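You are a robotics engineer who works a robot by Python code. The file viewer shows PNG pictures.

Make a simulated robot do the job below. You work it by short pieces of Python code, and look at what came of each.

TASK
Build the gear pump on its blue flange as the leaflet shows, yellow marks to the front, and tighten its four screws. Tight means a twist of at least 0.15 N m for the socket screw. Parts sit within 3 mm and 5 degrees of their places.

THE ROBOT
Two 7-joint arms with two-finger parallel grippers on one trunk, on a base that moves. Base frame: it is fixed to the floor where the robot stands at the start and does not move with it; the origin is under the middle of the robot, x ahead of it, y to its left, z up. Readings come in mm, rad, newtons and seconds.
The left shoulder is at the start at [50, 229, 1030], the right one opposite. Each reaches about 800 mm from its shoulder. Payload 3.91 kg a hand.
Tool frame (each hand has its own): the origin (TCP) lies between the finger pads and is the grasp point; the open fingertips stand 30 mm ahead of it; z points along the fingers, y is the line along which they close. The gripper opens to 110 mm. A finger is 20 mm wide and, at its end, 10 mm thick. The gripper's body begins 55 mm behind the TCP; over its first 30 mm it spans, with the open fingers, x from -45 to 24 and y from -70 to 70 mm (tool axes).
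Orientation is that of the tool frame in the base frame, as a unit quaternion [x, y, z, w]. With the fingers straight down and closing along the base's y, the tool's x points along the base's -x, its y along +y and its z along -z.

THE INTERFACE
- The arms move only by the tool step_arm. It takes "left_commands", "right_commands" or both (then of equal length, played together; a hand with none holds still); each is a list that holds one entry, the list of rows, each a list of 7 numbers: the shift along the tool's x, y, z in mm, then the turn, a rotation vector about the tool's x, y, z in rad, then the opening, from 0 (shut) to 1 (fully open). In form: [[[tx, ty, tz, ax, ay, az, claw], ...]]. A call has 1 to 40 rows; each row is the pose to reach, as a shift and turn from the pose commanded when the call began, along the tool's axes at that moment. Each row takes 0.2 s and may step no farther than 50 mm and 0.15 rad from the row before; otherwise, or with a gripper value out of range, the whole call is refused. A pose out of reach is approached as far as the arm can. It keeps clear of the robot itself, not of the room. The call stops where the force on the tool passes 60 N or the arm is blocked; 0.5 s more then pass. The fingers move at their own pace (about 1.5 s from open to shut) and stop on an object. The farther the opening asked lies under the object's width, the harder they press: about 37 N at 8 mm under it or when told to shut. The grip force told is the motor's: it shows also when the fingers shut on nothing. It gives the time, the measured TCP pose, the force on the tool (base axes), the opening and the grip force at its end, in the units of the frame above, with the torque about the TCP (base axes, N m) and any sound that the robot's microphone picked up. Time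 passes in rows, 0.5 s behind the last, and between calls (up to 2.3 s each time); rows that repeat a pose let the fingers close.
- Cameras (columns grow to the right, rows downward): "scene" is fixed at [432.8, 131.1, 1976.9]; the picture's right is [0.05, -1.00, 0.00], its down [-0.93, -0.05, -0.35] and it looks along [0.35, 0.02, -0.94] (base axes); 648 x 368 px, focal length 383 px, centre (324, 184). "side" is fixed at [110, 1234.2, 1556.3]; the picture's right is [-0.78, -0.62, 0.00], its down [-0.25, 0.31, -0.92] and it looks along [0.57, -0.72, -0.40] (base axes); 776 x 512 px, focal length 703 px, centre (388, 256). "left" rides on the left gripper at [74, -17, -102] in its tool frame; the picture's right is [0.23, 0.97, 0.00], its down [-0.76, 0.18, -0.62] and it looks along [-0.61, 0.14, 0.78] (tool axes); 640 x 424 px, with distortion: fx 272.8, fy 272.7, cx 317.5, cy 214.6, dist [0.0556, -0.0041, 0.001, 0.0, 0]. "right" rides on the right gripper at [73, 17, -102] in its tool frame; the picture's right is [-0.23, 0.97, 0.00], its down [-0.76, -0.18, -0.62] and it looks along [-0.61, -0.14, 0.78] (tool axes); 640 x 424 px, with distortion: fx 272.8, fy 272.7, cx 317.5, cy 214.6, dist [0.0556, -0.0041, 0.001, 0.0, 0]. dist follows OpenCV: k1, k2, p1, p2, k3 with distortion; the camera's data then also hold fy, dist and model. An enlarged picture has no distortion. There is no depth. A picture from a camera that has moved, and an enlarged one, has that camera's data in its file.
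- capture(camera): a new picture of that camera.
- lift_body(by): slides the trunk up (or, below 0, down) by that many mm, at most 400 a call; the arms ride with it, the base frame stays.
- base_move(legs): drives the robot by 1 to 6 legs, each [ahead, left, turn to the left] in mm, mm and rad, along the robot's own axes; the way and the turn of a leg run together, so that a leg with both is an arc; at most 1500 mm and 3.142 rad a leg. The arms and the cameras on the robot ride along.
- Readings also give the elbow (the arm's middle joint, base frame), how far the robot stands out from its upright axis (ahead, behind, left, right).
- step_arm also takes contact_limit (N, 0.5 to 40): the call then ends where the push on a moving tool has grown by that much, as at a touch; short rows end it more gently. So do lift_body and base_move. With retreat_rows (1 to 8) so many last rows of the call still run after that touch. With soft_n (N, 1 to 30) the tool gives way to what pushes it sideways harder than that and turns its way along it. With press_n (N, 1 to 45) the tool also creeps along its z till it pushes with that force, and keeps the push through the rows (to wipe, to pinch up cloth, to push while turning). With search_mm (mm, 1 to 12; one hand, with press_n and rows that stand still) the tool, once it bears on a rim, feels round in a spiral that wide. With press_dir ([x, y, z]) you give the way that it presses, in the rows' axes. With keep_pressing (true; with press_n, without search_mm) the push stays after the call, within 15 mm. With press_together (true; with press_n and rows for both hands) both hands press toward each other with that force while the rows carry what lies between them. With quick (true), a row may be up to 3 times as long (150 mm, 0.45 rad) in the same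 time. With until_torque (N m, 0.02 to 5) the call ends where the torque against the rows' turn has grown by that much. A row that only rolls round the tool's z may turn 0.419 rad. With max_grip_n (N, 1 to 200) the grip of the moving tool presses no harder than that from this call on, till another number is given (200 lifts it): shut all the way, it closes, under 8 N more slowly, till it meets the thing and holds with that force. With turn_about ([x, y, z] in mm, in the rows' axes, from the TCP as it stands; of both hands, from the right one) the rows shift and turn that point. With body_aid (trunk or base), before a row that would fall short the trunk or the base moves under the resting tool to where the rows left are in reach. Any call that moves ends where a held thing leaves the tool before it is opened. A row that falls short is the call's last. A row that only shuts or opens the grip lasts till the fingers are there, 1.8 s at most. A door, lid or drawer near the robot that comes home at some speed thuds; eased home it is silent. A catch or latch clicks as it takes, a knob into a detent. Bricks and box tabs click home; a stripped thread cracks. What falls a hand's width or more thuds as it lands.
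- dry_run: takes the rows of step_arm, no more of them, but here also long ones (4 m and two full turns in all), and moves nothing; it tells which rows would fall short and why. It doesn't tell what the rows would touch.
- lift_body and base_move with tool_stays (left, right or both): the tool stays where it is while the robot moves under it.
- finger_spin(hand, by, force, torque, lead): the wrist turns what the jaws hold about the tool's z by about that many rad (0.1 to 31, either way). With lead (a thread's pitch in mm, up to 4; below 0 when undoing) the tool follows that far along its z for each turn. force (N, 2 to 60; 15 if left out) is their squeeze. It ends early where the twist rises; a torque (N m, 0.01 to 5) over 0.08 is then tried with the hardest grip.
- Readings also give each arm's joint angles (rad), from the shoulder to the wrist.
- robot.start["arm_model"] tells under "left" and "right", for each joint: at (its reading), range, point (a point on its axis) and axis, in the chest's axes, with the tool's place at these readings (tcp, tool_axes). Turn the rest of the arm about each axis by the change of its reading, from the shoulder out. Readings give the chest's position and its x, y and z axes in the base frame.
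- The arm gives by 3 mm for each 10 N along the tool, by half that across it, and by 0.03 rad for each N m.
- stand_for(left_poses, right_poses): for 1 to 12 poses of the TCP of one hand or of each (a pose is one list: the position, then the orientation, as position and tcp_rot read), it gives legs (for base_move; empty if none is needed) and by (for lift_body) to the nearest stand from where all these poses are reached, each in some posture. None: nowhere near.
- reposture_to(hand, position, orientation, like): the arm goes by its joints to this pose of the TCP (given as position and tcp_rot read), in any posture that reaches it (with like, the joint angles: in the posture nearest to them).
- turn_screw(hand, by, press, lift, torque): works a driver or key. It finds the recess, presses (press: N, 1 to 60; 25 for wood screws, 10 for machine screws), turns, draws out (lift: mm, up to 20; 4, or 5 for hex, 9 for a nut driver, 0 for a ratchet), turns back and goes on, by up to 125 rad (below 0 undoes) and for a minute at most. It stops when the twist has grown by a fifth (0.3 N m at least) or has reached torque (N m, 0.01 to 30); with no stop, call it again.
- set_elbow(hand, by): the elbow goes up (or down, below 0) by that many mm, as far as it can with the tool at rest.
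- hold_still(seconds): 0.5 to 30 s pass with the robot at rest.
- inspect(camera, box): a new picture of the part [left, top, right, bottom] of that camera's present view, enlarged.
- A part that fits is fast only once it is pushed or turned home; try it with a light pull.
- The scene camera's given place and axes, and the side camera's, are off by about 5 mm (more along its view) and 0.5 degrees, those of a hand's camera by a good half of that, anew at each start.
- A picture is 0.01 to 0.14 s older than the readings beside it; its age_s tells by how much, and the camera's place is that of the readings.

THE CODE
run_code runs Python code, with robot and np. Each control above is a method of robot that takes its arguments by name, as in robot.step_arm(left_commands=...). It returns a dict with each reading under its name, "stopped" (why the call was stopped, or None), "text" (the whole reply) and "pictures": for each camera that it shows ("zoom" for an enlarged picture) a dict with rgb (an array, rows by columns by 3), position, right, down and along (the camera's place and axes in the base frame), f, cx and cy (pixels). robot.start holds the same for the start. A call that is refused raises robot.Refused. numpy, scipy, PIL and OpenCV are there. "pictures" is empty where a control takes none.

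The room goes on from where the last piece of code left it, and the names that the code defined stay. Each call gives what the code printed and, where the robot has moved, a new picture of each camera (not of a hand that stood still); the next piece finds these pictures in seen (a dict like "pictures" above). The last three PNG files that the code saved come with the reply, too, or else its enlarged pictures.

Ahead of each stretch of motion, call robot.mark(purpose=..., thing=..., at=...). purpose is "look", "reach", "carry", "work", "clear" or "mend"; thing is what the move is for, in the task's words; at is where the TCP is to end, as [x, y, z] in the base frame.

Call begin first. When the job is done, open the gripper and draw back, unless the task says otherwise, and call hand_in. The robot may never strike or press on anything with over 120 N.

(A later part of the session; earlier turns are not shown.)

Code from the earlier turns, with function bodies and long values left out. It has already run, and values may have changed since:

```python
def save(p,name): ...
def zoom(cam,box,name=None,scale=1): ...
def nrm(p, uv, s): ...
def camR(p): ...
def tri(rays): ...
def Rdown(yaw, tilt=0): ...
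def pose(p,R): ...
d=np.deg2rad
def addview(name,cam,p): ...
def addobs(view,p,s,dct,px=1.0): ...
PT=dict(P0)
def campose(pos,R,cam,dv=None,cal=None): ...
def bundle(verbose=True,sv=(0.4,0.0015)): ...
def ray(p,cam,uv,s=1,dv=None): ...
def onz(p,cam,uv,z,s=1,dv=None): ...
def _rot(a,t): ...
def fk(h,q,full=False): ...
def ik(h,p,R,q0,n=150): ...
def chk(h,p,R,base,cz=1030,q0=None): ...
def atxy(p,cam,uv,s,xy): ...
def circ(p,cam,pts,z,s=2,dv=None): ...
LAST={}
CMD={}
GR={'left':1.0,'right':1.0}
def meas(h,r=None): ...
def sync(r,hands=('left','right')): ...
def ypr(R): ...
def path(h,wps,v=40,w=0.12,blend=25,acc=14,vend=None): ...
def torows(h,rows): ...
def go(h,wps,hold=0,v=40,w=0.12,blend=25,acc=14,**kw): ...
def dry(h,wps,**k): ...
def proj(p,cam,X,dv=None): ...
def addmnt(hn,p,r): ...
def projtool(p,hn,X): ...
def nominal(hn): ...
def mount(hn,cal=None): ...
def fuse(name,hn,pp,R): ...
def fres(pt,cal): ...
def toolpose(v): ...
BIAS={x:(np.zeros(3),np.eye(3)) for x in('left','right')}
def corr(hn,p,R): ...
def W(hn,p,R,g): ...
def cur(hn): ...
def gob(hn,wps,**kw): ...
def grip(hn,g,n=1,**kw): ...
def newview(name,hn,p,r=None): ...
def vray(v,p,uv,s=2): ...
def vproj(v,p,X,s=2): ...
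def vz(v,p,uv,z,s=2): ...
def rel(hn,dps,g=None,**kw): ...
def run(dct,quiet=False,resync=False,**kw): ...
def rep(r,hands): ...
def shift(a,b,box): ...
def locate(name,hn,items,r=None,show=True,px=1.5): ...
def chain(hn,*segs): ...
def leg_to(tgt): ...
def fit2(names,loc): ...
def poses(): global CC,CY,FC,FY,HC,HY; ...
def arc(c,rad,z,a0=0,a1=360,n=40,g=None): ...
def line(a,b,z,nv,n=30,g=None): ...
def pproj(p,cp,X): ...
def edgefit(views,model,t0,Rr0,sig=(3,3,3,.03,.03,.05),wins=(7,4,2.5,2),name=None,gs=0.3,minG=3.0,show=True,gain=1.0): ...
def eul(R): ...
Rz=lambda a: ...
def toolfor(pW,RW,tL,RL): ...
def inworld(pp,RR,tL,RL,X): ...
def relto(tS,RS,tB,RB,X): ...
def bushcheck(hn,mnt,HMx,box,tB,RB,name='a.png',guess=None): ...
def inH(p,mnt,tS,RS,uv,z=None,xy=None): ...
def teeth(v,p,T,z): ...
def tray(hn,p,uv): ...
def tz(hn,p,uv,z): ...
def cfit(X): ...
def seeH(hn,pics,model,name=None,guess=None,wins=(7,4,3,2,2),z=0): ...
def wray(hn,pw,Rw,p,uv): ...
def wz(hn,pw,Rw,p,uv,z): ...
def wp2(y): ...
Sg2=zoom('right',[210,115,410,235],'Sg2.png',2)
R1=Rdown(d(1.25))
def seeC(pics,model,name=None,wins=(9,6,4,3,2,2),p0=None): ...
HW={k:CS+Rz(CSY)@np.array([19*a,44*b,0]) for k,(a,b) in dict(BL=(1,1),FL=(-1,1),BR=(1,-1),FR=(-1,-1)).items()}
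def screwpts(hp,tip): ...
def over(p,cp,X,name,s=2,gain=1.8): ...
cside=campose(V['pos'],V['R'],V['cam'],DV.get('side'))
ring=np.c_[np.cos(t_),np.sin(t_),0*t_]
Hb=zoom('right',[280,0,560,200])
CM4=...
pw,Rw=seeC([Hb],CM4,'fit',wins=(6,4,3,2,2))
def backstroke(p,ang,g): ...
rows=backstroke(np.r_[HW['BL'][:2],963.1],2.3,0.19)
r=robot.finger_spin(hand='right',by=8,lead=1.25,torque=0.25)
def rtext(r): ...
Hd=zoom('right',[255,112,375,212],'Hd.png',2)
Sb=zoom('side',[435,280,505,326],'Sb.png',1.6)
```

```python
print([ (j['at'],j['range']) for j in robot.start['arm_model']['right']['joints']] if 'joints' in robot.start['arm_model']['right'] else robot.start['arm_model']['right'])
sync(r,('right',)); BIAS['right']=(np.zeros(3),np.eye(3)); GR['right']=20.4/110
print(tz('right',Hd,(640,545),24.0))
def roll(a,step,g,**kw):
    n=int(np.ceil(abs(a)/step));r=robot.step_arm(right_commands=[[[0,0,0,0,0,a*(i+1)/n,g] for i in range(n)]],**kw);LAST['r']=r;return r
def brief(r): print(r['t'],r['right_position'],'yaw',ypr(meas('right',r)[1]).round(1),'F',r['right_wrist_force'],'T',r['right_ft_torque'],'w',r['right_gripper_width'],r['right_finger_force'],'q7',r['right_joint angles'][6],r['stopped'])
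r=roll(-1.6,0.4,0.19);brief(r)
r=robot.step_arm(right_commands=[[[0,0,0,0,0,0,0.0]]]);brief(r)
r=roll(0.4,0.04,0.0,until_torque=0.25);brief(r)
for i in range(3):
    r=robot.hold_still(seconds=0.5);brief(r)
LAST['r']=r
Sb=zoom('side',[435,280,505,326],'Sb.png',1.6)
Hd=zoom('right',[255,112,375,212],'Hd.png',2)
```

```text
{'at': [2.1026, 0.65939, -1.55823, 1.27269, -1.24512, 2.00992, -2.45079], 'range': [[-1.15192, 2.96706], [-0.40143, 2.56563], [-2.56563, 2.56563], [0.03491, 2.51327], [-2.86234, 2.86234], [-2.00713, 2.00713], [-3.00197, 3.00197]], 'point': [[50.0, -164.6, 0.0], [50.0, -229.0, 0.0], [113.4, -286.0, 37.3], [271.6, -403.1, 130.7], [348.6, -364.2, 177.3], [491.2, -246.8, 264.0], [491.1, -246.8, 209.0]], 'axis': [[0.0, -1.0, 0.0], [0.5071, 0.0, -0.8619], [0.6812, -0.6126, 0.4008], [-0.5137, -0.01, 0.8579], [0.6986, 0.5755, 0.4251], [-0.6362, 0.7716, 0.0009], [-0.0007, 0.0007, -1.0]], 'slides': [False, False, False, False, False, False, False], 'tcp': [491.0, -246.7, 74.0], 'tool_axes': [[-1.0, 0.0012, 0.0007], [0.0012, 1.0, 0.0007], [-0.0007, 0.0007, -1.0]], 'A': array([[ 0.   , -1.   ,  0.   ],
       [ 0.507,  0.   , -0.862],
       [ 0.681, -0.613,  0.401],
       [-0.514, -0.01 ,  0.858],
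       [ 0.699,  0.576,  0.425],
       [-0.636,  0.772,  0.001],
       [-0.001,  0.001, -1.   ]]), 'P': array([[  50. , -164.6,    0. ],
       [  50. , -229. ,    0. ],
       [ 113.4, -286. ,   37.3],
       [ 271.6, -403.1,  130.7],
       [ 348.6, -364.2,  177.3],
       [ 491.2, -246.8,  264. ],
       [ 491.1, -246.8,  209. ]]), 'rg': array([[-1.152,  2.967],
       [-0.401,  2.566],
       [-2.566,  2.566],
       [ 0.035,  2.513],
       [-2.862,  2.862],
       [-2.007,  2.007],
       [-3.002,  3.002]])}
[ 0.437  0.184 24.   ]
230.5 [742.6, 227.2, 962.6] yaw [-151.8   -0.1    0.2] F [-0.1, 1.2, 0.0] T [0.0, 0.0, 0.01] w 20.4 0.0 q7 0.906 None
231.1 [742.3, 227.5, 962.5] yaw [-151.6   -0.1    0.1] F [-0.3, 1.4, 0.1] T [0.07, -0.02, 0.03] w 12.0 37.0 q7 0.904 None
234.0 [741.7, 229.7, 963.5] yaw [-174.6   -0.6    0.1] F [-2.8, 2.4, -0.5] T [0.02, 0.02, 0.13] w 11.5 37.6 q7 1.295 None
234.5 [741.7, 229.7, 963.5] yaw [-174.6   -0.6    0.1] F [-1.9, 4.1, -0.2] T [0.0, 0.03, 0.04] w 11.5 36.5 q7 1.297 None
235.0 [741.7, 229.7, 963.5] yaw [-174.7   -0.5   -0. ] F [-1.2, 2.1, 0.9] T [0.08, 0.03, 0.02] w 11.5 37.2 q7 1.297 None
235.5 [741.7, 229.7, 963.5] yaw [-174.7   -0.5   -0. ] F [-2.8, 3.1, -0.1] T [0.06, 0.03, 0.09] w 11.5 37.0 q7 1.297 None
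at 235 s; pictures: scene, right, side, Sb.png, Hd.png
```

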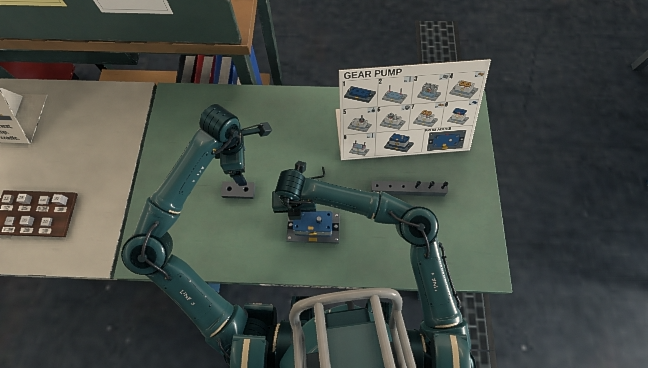

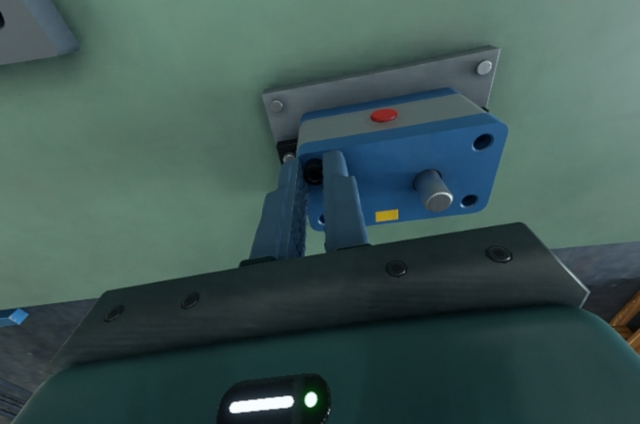

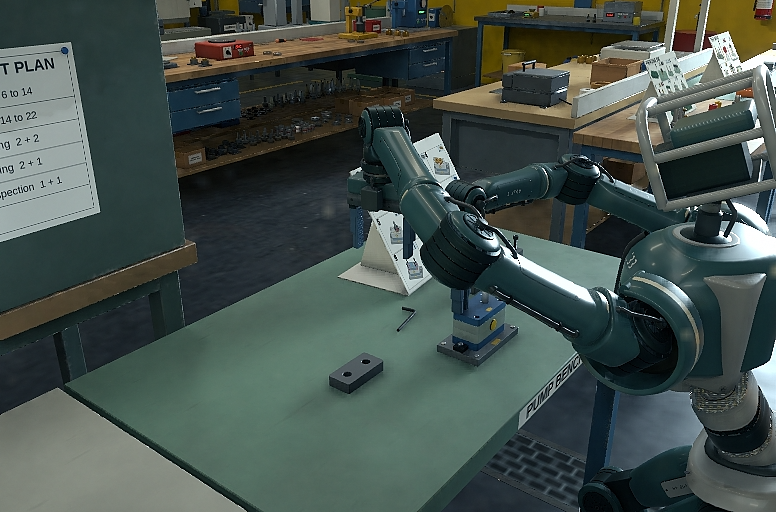

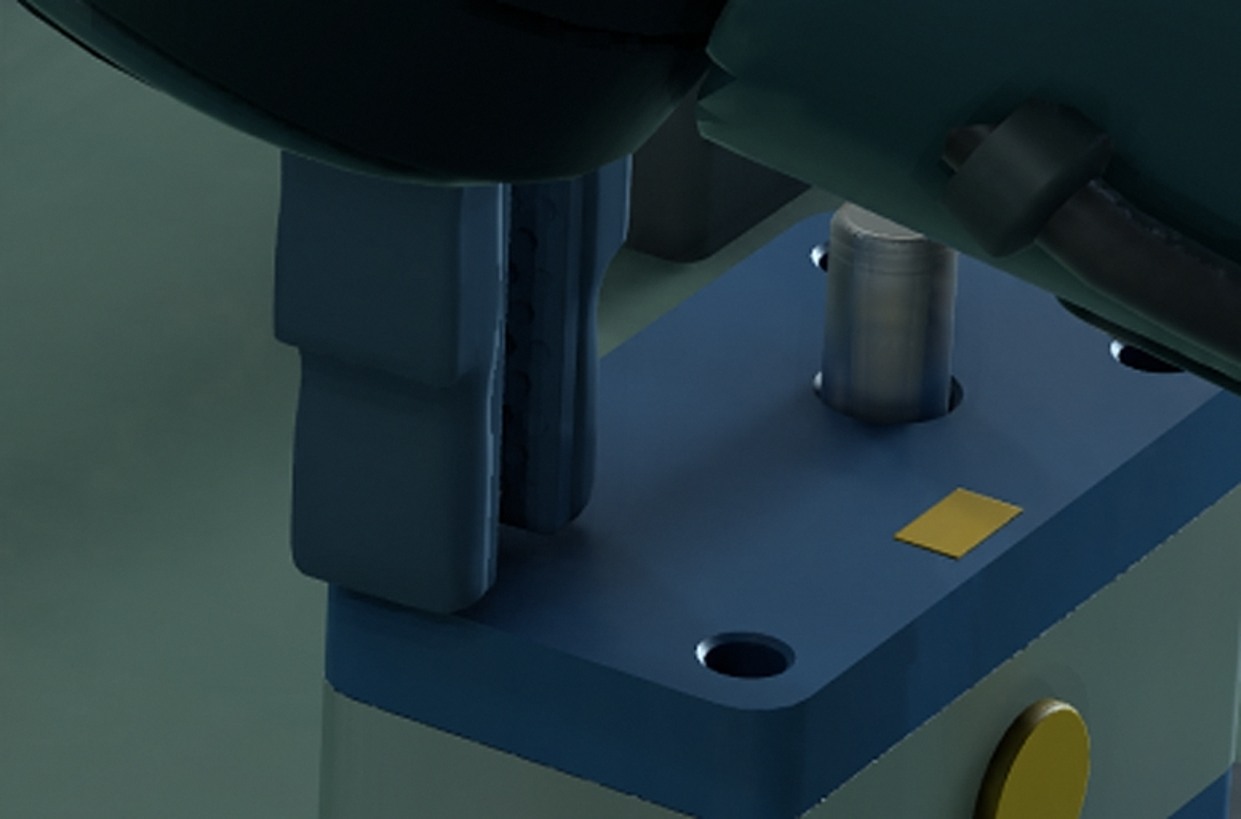

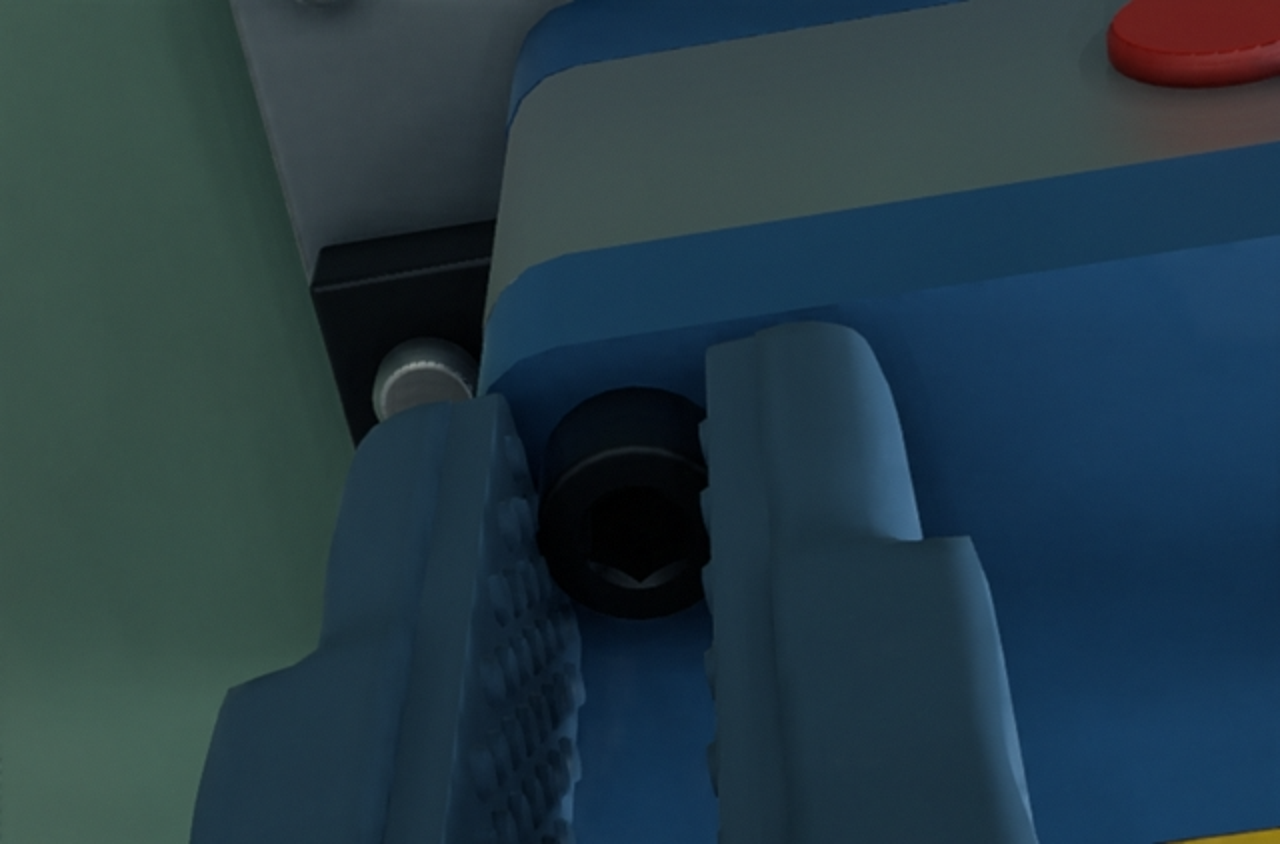

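```python
sync(LAST['r'],('right',)); BIAS['right']=(np.zeros(3),np.eye(3)); GR['right']=0.0
def toscrew(k,yaw0):
    """from the pump (open fingers round a head) to the rack; yaw0: present yaw, unwrapped, deg"""
    p0=CMD['right'][0].copy();t=np.r_[PT[k][:2],943.6];g=0.22
    Y=lambda u:Rdown(d(yaw0+(1.25-yaw0)*u))
    a=np.r_[p0[:2],1005.];b=np.r_[t[:2],985.]
    robot.mark(purpose='clear',thing='seated screw',at=a.tolist())
    if GR['right']<0.1: grip('right',0.19,quiet=True)
    rows=chain('right',([(np.r_[p0[:2],988.],Y(0.02),0.19),(a+(b-a)*0.15+[0,0,5],Y(0.2),g),(a+(b-a)*0.45+[0,0,12],Y(0.5),g),(a+(b-a)*0.75+[0,0,10],Y(0.78),g),(b,Y(1),g),(t,Y(1),g)],dict(v=40,w=0.14,acc=12,blend=18)))
    robot.mark(purpose='reach',thing={'s2':'second screw','s3':'third screw','s4':'fourth screw'}[k],at=t.tolist())
    print(len(rows))
    return run({'right':rows})
r=toscrew('s2',-174.6)
Sg=zoom('right',[210,115,410,235],'Sg.png',2)
K1=zoom('scene',[280,155,340,192],'K1.png',2)
K2=zoom('side',[380,298,440,338],'K2.png',1.6)
```

```text
27
t=241.8 right p=[ 860.2 -124.3  943.8] ypr=[ 1.49 -0.23  0.11] dev=[ 0.3 -1.8  0.2] F=[-0.2, 0.5, 0.1] T=[-0.02, 0.0, 0.03] w=24.7 g=0.1 q=[ 1.74  0.65 -1.52  1.46 -1.45  1.74 -2.35] cz=1033.0
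    ['stops so far: 2']
at 242 s; pictures: scene, right, side, Sg.png, K1.png, K2.png
```

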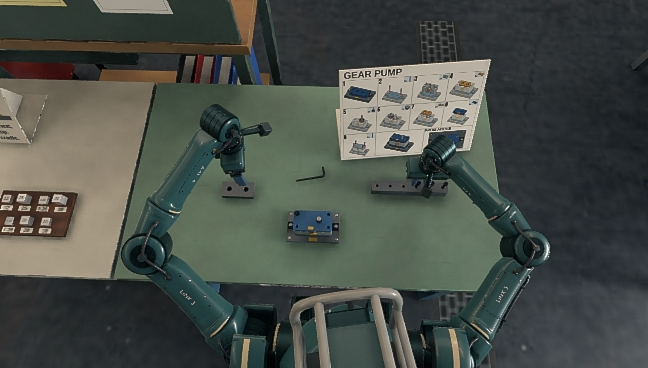

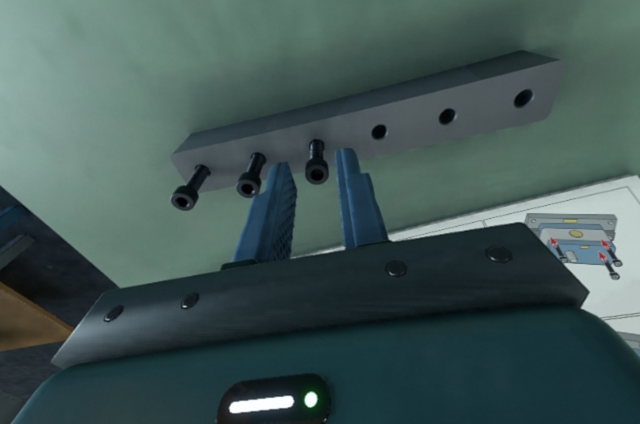

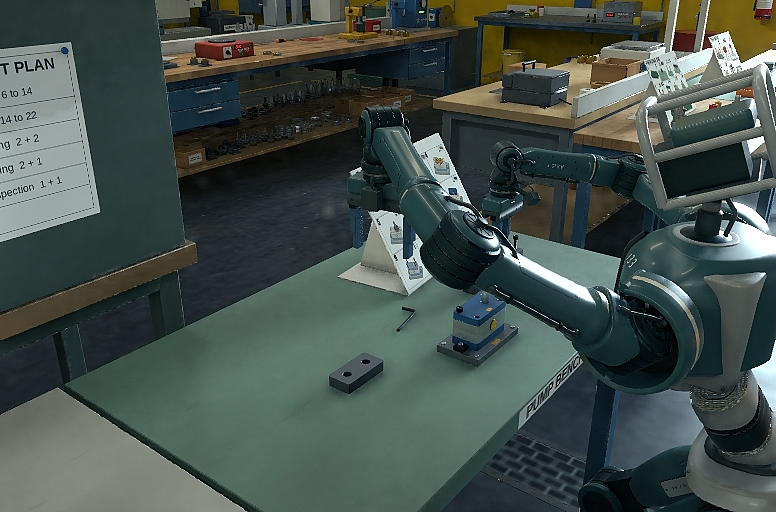

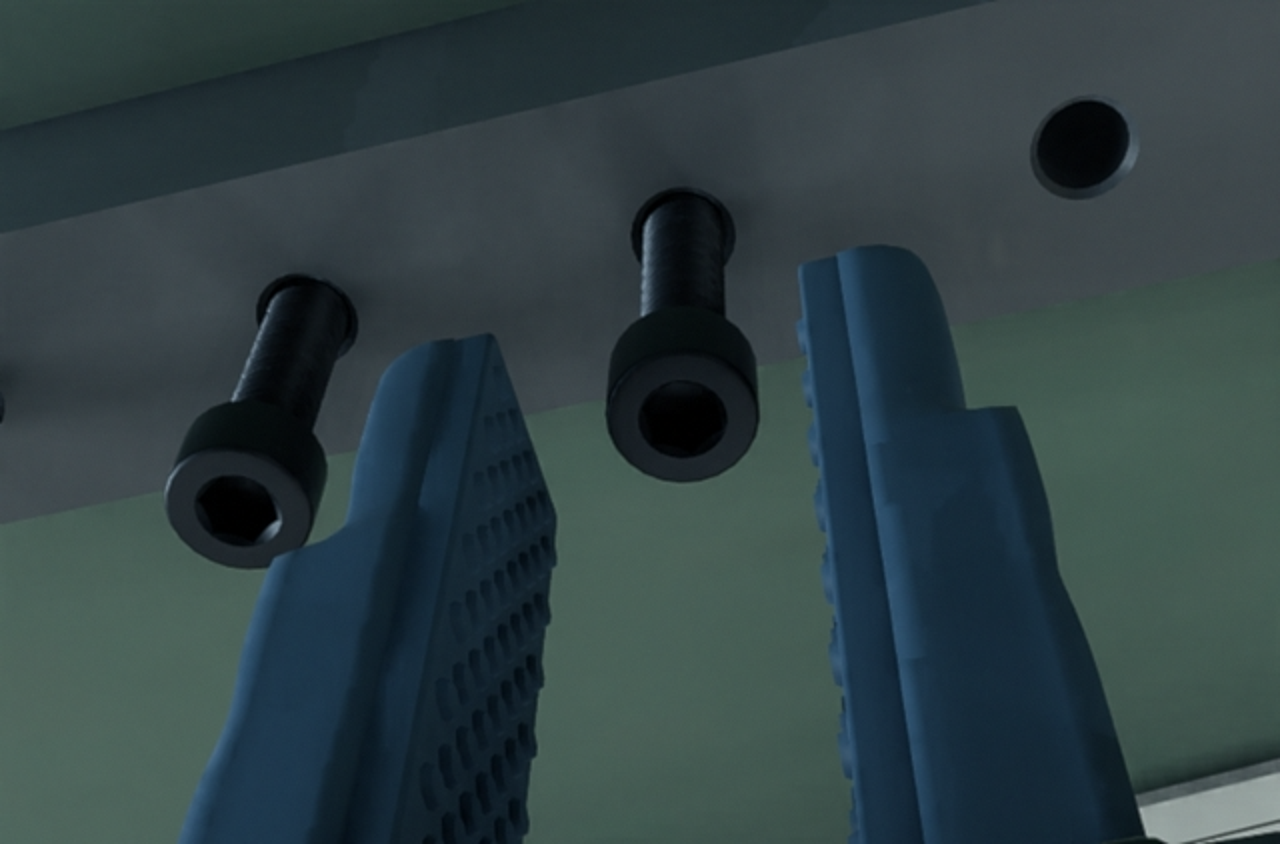

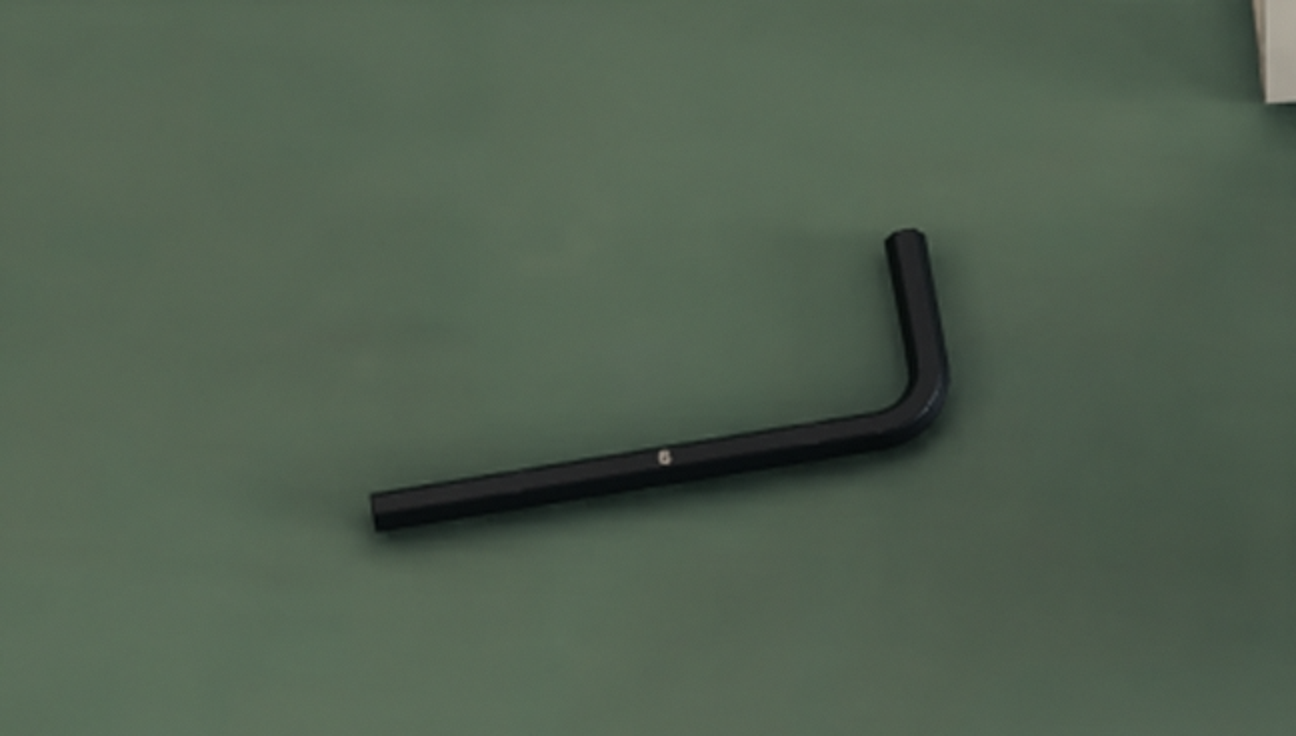

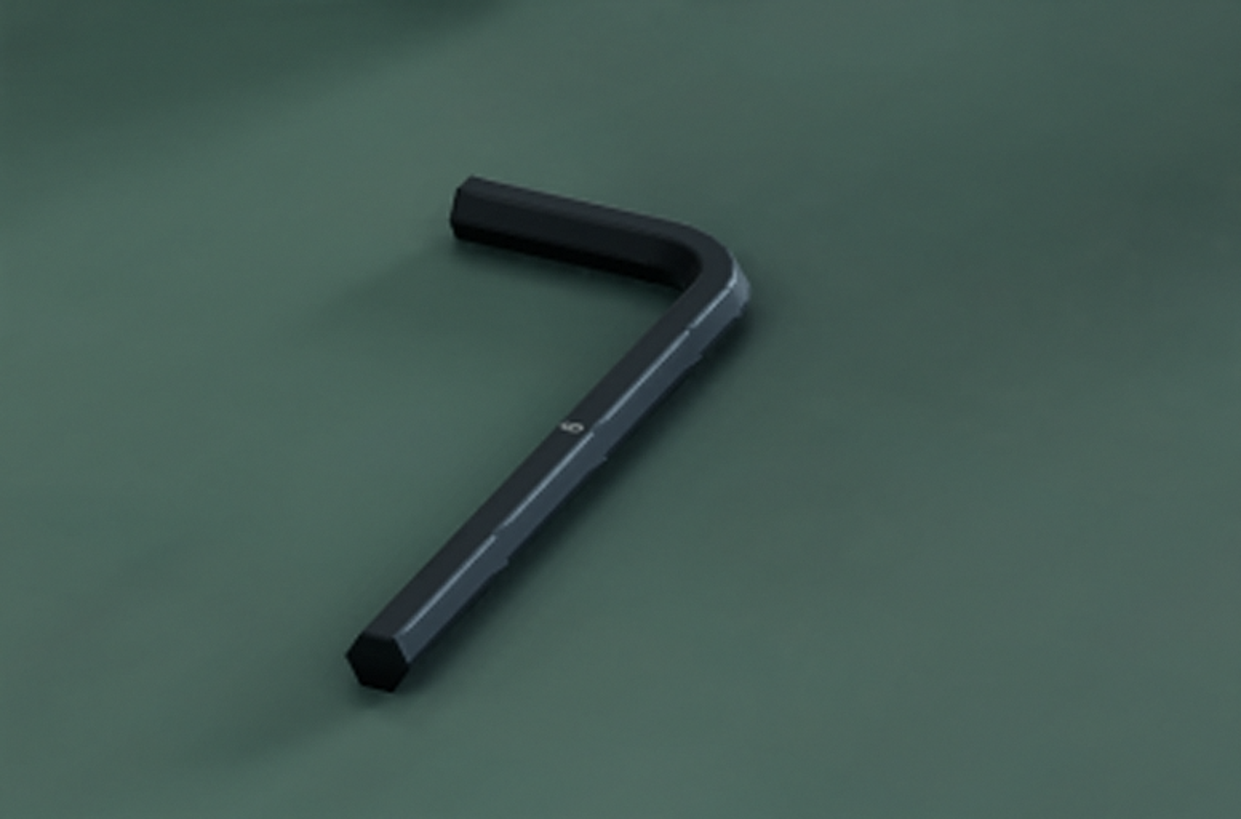

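```python
PT['h1']=np.array([859.2,-82.9,883.7]);PT['h2']=np.array([859.95,-122.8,883.7]);PT['h3']=np.array([860.8,-162.7,883.7])
print(wz('right',np.array([859.16,-82.63,944.44]),Rdown(d(1.1)),Sg2,(1073,160),883.5))
pp,RR=locate('R10','right',[(Sg,{'s2':(683,417),'s3':(238,509),'h1':(1085,147)})])
hp=tz('right',Sg,(683,417),pp[2]-919.7); print(hp,pp+RR@hp)
def centre_close(k,pp,RR,hp,z=943.6):
    corr('right',pp,RR);BIAS['right']=(BIAS['right'][0],np.eye(3))
    t=np.r_[(pp+RR@hp)[:2],z];print('shift',(t-pp).round(2))
    r=run({'right':[W('right',t,R1,0.2),W('right',t,R1,0.16),W('right',t,R1,0.0),W('right',t,R1,0.0)]})
    return r
r=centre_close('s2',pp,RR,hp)
Sg3=zoom('right',[210,115,410,235],'Sg3.png',2)
```

```text
[858.563 -42.764 883.5  ]
R10 tool [ 861.04 -123.99  944.28] [ 1.35 -0.22  0.07] dv [0.27 0.87 0.43] [-0.03  0.02  0.04] res px {'s2': [1.3, -0.0], 's3': [-0.4, 1.0], 'h1': [-0.5, -1.0]}
[ 1.24   1.396 24.582] [ 859.865 -122.592  919.697]
shift [-1.18  1.4  -0.68]
t=243.1 right p=[ 858.  -121.7  942.5] ypr=[ 1.49 -0.23 -0.  ] dev=[-1.9  0.9 -1.1] F=[0.6, 0.3, 0.9] T=[-0.03, -0.03, 0.01] w=11.4 g=37.1 q=[ 1.74  0.65 -1.52  1.47 -1.45  1.74 -2.34] cz=1033.0
    ['stops so far: 2']
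at 243 s; pictures: scene, right, side, Sg3.png
```

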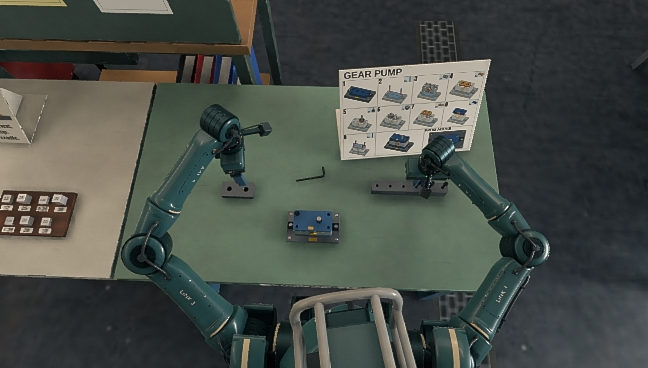

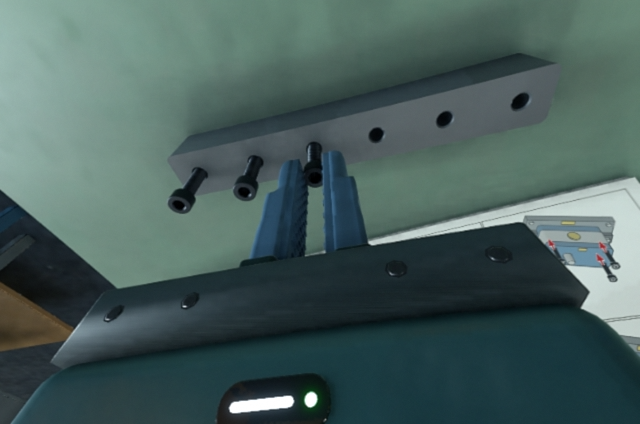

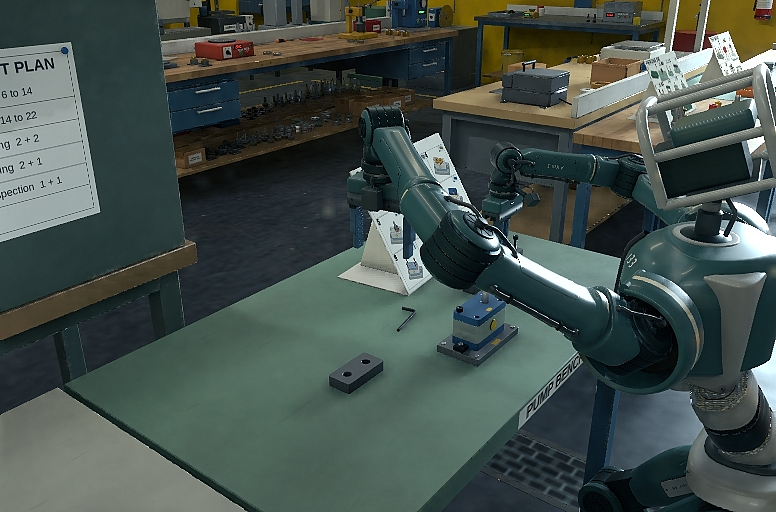

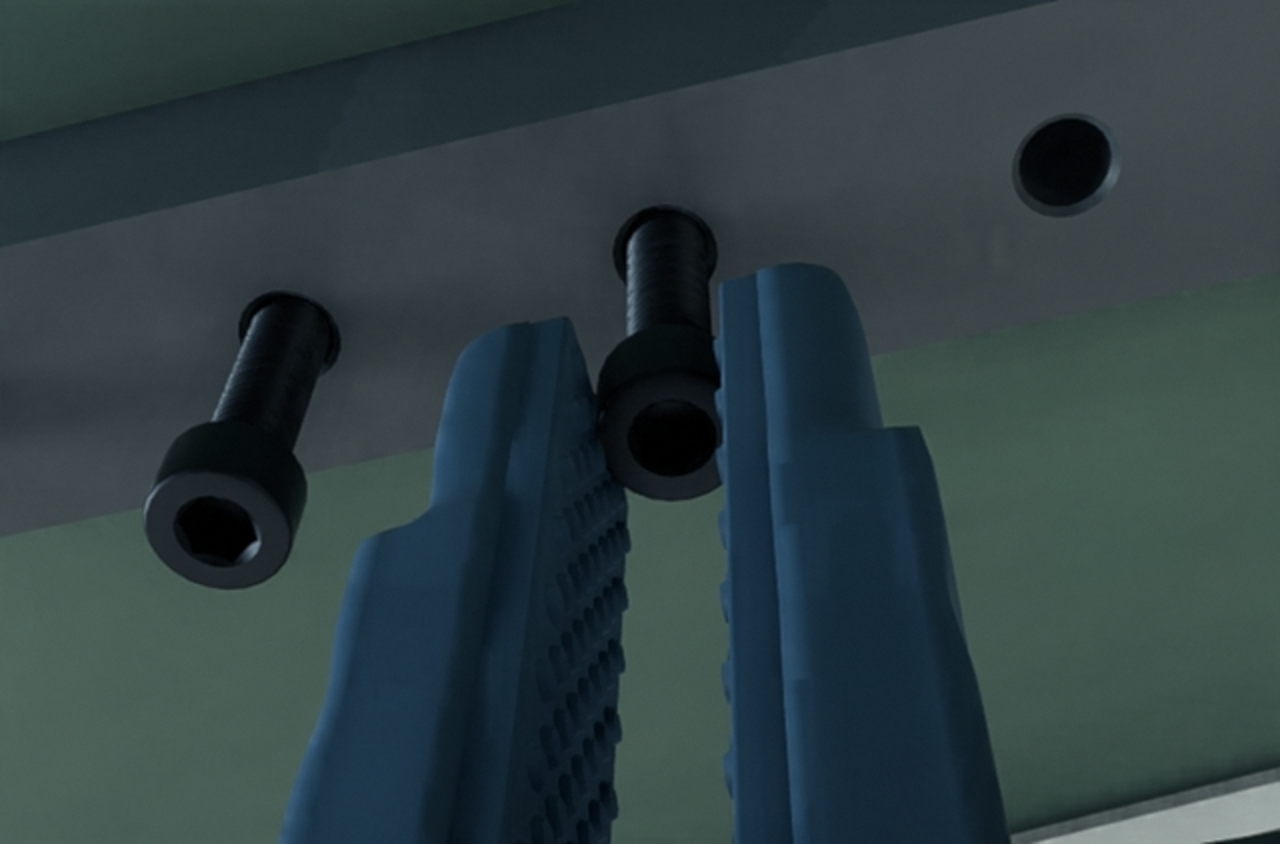

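```python
NAME={'FR':'second screw','FL':'third screw','BR':'fourth screw'}
def carry(hk,mid):
    robot.mark(purpose='carry',thing=NAME[hk],at=np.r_[HW[hk][:2],968.5].tolist())
    p0=CMD['right'][0].copy();BIAS['right']=(np.zeros(3),np.eye(3));c=HW[hk][:2]
    dirn=(mid[-1][:2]-c);dirn/=np.linalg.norm(dirn)
    rows=chain('right',([(p0+[0,0,60],R1,0)]+[(np.array(m,float),R1,0) for m in mid]+[(np.r_[c+6*dirn,1042],R1,0),(np.r_[c,1026],R1,0)],dict(v=40,acc=10,blend=18)))
    print(np.array([x[0] for x in rows]).round(0).tolist())
    return run({'right':rows+[rows[-1]]})
r=carry('FR',[np.array([770,30,1042.])])
seenR=robot.capture(camera='right')
Hd=zoom('right',[275,112,355,192],'Hd.png',2)
Hb=zoom('right',[270,60,480,215],'Hb.png',2)
```

```text
[[859.0, -121.0, 952.0], [859.0, -121.0, 971.0], [857.0, -118.0, 996.0], [842.0, -93.0, 1010.0], [824.0, -62.0, 1018.0], [805.0, -30.0, 1026.0], [787.0, 1.0, 1034.0], [769.0, 32.0, 1041.0], [750.0, 65.0, 1042.0], [733.0, 93.0, 1042.0], [720.0, 115.0, 1042.0], [712.0, 130.0, 1038.0], [707.0, 137.0, 1032.0], [706.0, 139.0, 1026.0]]
t=246.2 right p=[ 705.4  137.4 1026. ] ypr=[ 1.49 -0.23  0.11] dev=[-0.8 -2.1  0. ] F=[0.6, 0.5, -0.8] T=[-0.03, 0.01, 0.04] w=11.4 g=36.9 q=[ 2.06  0.08 -1.52  1.54 -1.09  1.66 -1.68] cz=1032.0
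    ['stops so far: 2']
at 246 s; pictures: scene, right, side, Hd.png, Hb.png
```

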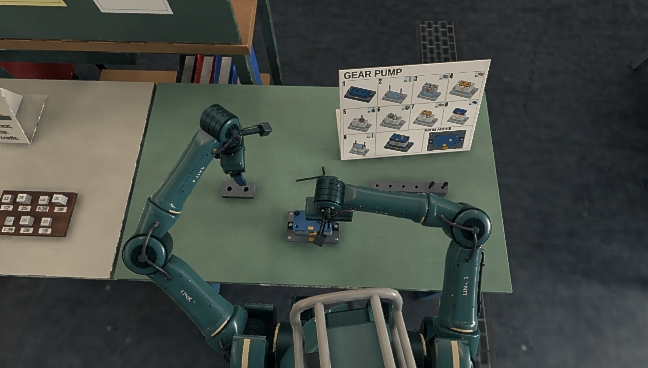

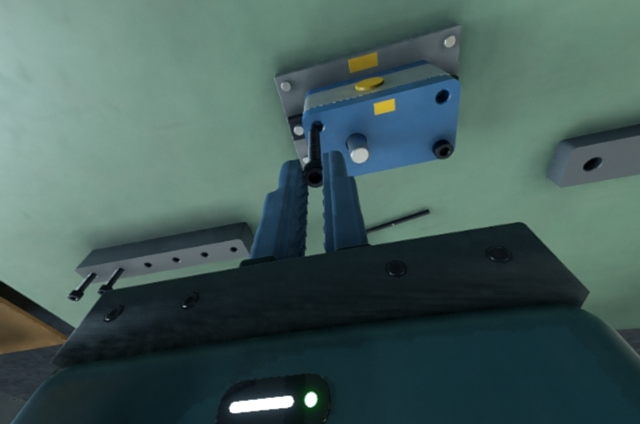

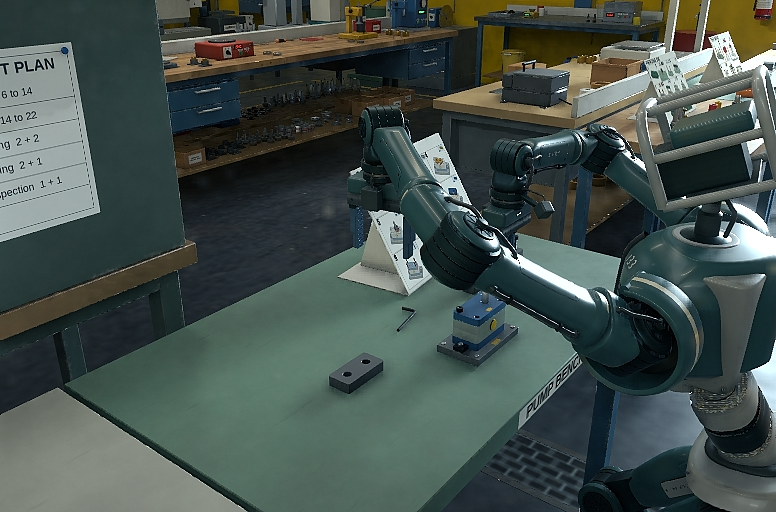

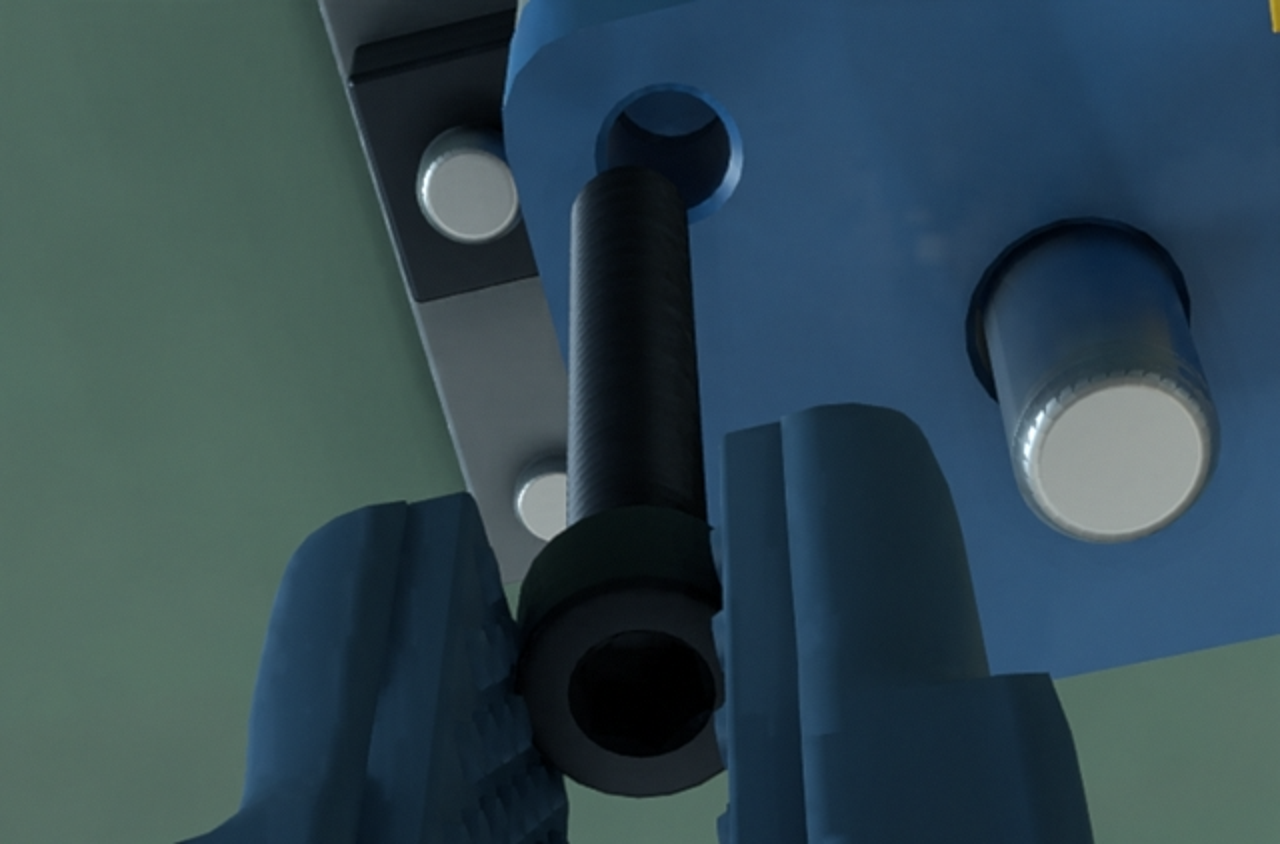

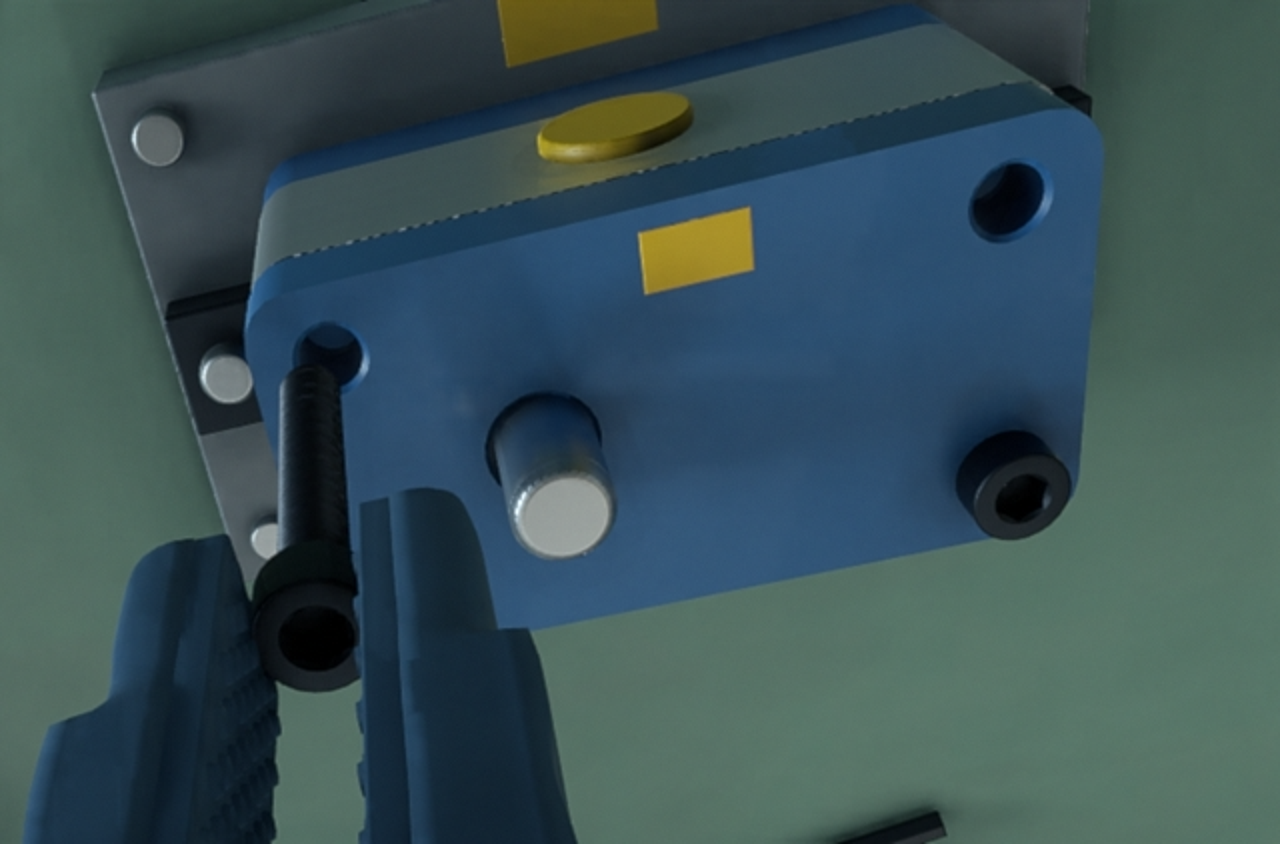

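```python
CMfr=line((-29,-44),(-29,44),0,(-1,0),40,'w')+line((29,-15),(29,35),0,(1,0),40,'w')+line((-20,-55),(-5,-55),0,(0,-1),12,'l')+line((-20,55),(10,55),0,(0,1),20,'l')+arc((-19,44),5.16,0,0,360,28,'h')+arc((-19,-44),5.16,0,80,250,16,'h')
pw,Rw=seeC([Hb],CMfr,'fit')
def tipof(pic,xl,xr,ytop,z):
    # xl,xr: shank edges near the tip; ytop: top of the outline (2x px of the standard zoom)
    return tz('right',pic,((xl+xr)/2,ytop+48),z)
print('first screw check',tz('right',Hd,(640.5,162+48),88.0))
tip=tipof(Hd,571,689,166,87.5);print(tip,pw+Rw@tip,HW['FR'])
over(Hd,mount('right'),screwpts(np.array([0.1,0,24.0]),tip),'o1.png')
```

```text
edges 144 median px 0.02 inl 0.97 {'h': -0.05, 'l': -0.0, 'w': 0.01}
tool by cover [ 706.19  137.63 1025.42] [ 1.37 -0.42  0.14] reading [ 705.4  137.4 1026. ]
first screw check [-0.005 -0.546 88.   ]
[ 0.079 -1.256 87.5  ] [706.78  136.6   937.921] [706.217 139.451 930.403]
at 246 s; pictures: fit0.png, o1.png
```

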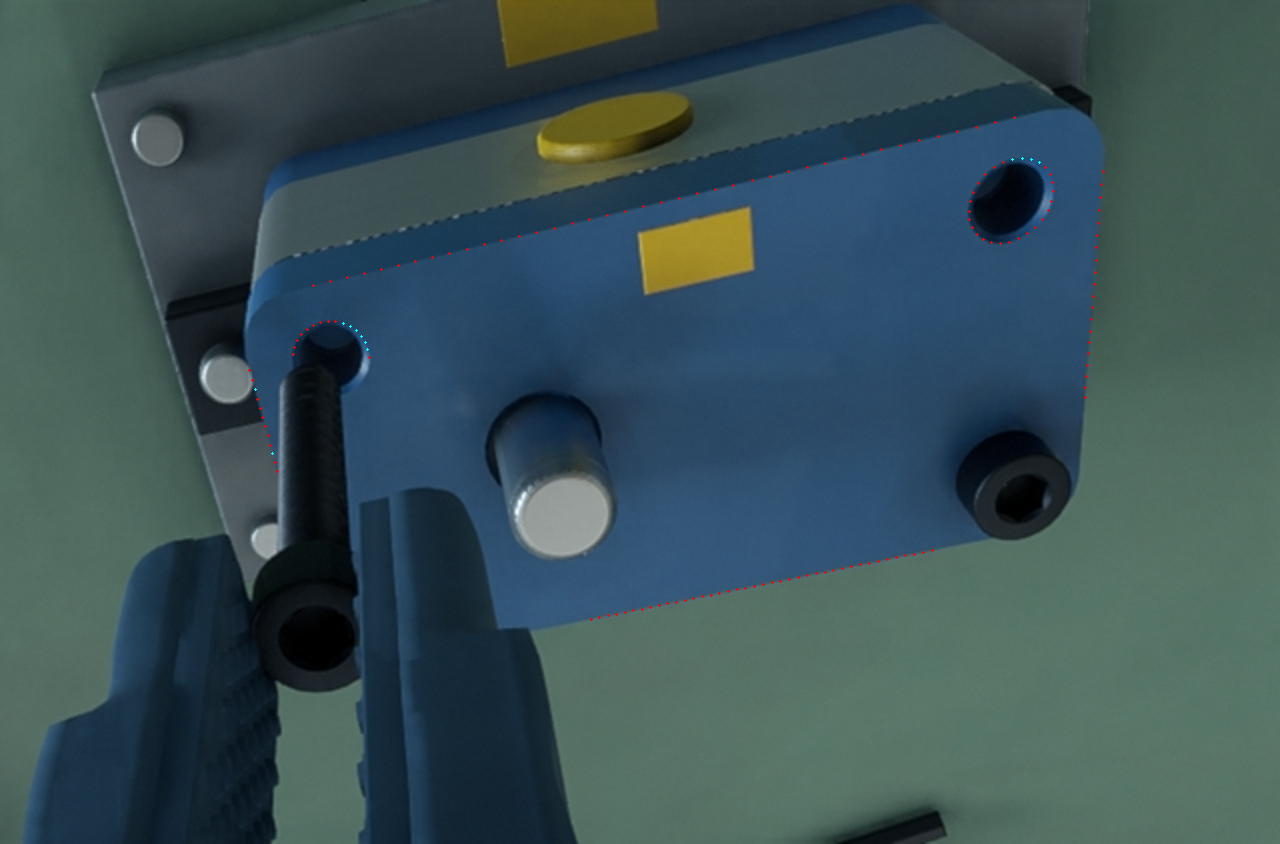

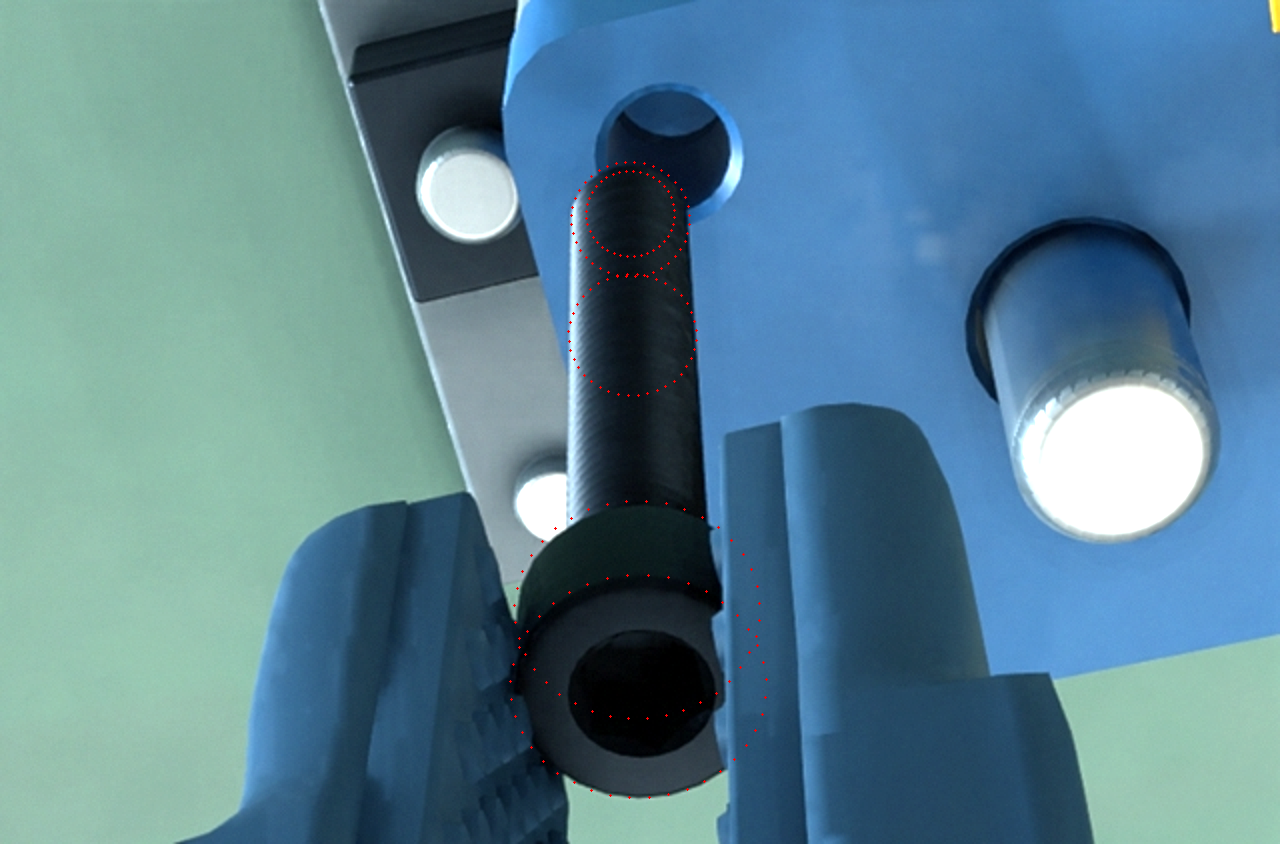

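```python
def feed(hk,pw,Rw,tip):
    corr('right',pw,Rw)
    off=-(R1@tip)[:2];c0=HW[hk][:2]+off;c1=HW[hk][:2]+0.2*off;zt=tip[2]
    z0=min(pw[2]-1.5,930.4+zt+5)
    rows=chain('right',([(np.r_[c0,z0],R1,0),(np.r_[c0,930.4+zt-6],R1,0)],dict(v=2.5,acc=2.5,blend=1)),([(np.r_[c1,880.4+zt+3],R1,0)],dict(v=5,acc=5,blend=1)),([(np.r_[c1,880.4+zt-4],R1,0)],dict(v=1.5,acc=2.5,blend=1)))
    return run({'right':rows},contact_limit=4)
r=feed('FR',pw,Rw,tip)
Hd=zoom('right',[255,112,375,212],'Hd.png',2)
Hb=zoom('right',[270,80,520,240])
CMfr2=line((-29,-44),(-29,44),0,(-1,0),40,'w')+line((29,-15),(29,35),0,(1,0),40,'w')+line((-20,55),(10,55),0,(0,1),20,'l')+arc((-19,44),5.16,0,0,360,28,'h')
pw,Rw=seeC([Hb],CMfr2,'fit',wins=(6,4,3,2,2))
```

```text
t=251.0 right p=[705.4 140.9 969. ] ypr=[1.49 0.23 0.23] dev=[-0.8  1.2  0. ] F=[0.7, -0.4, 0.0] T=[0.02, 0.05, -0.03] w=11.4 g=36.5 q=[ 1.96  0.08 -1.58  1.63 -1.17  1.57 -1.63] cz=1031.9
    ['stops so far: 2', "stopped in row 21 (right hand): the force on the tool changed by as much as was asked; the commanded pose now lies on the row's line, as far along as the tool got"]
edges 92 median px 0.0 inl 0.96 {'h': -0.02, 'l': 0.0, 'w': 0.01}
tool by cover [706.56 140.99 967.68] [1.37 0.24 0.21] reading [705.4 140.9 969. ]
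at 251 s; pictures: scene, right, side, Hd.png, fit0.png
```

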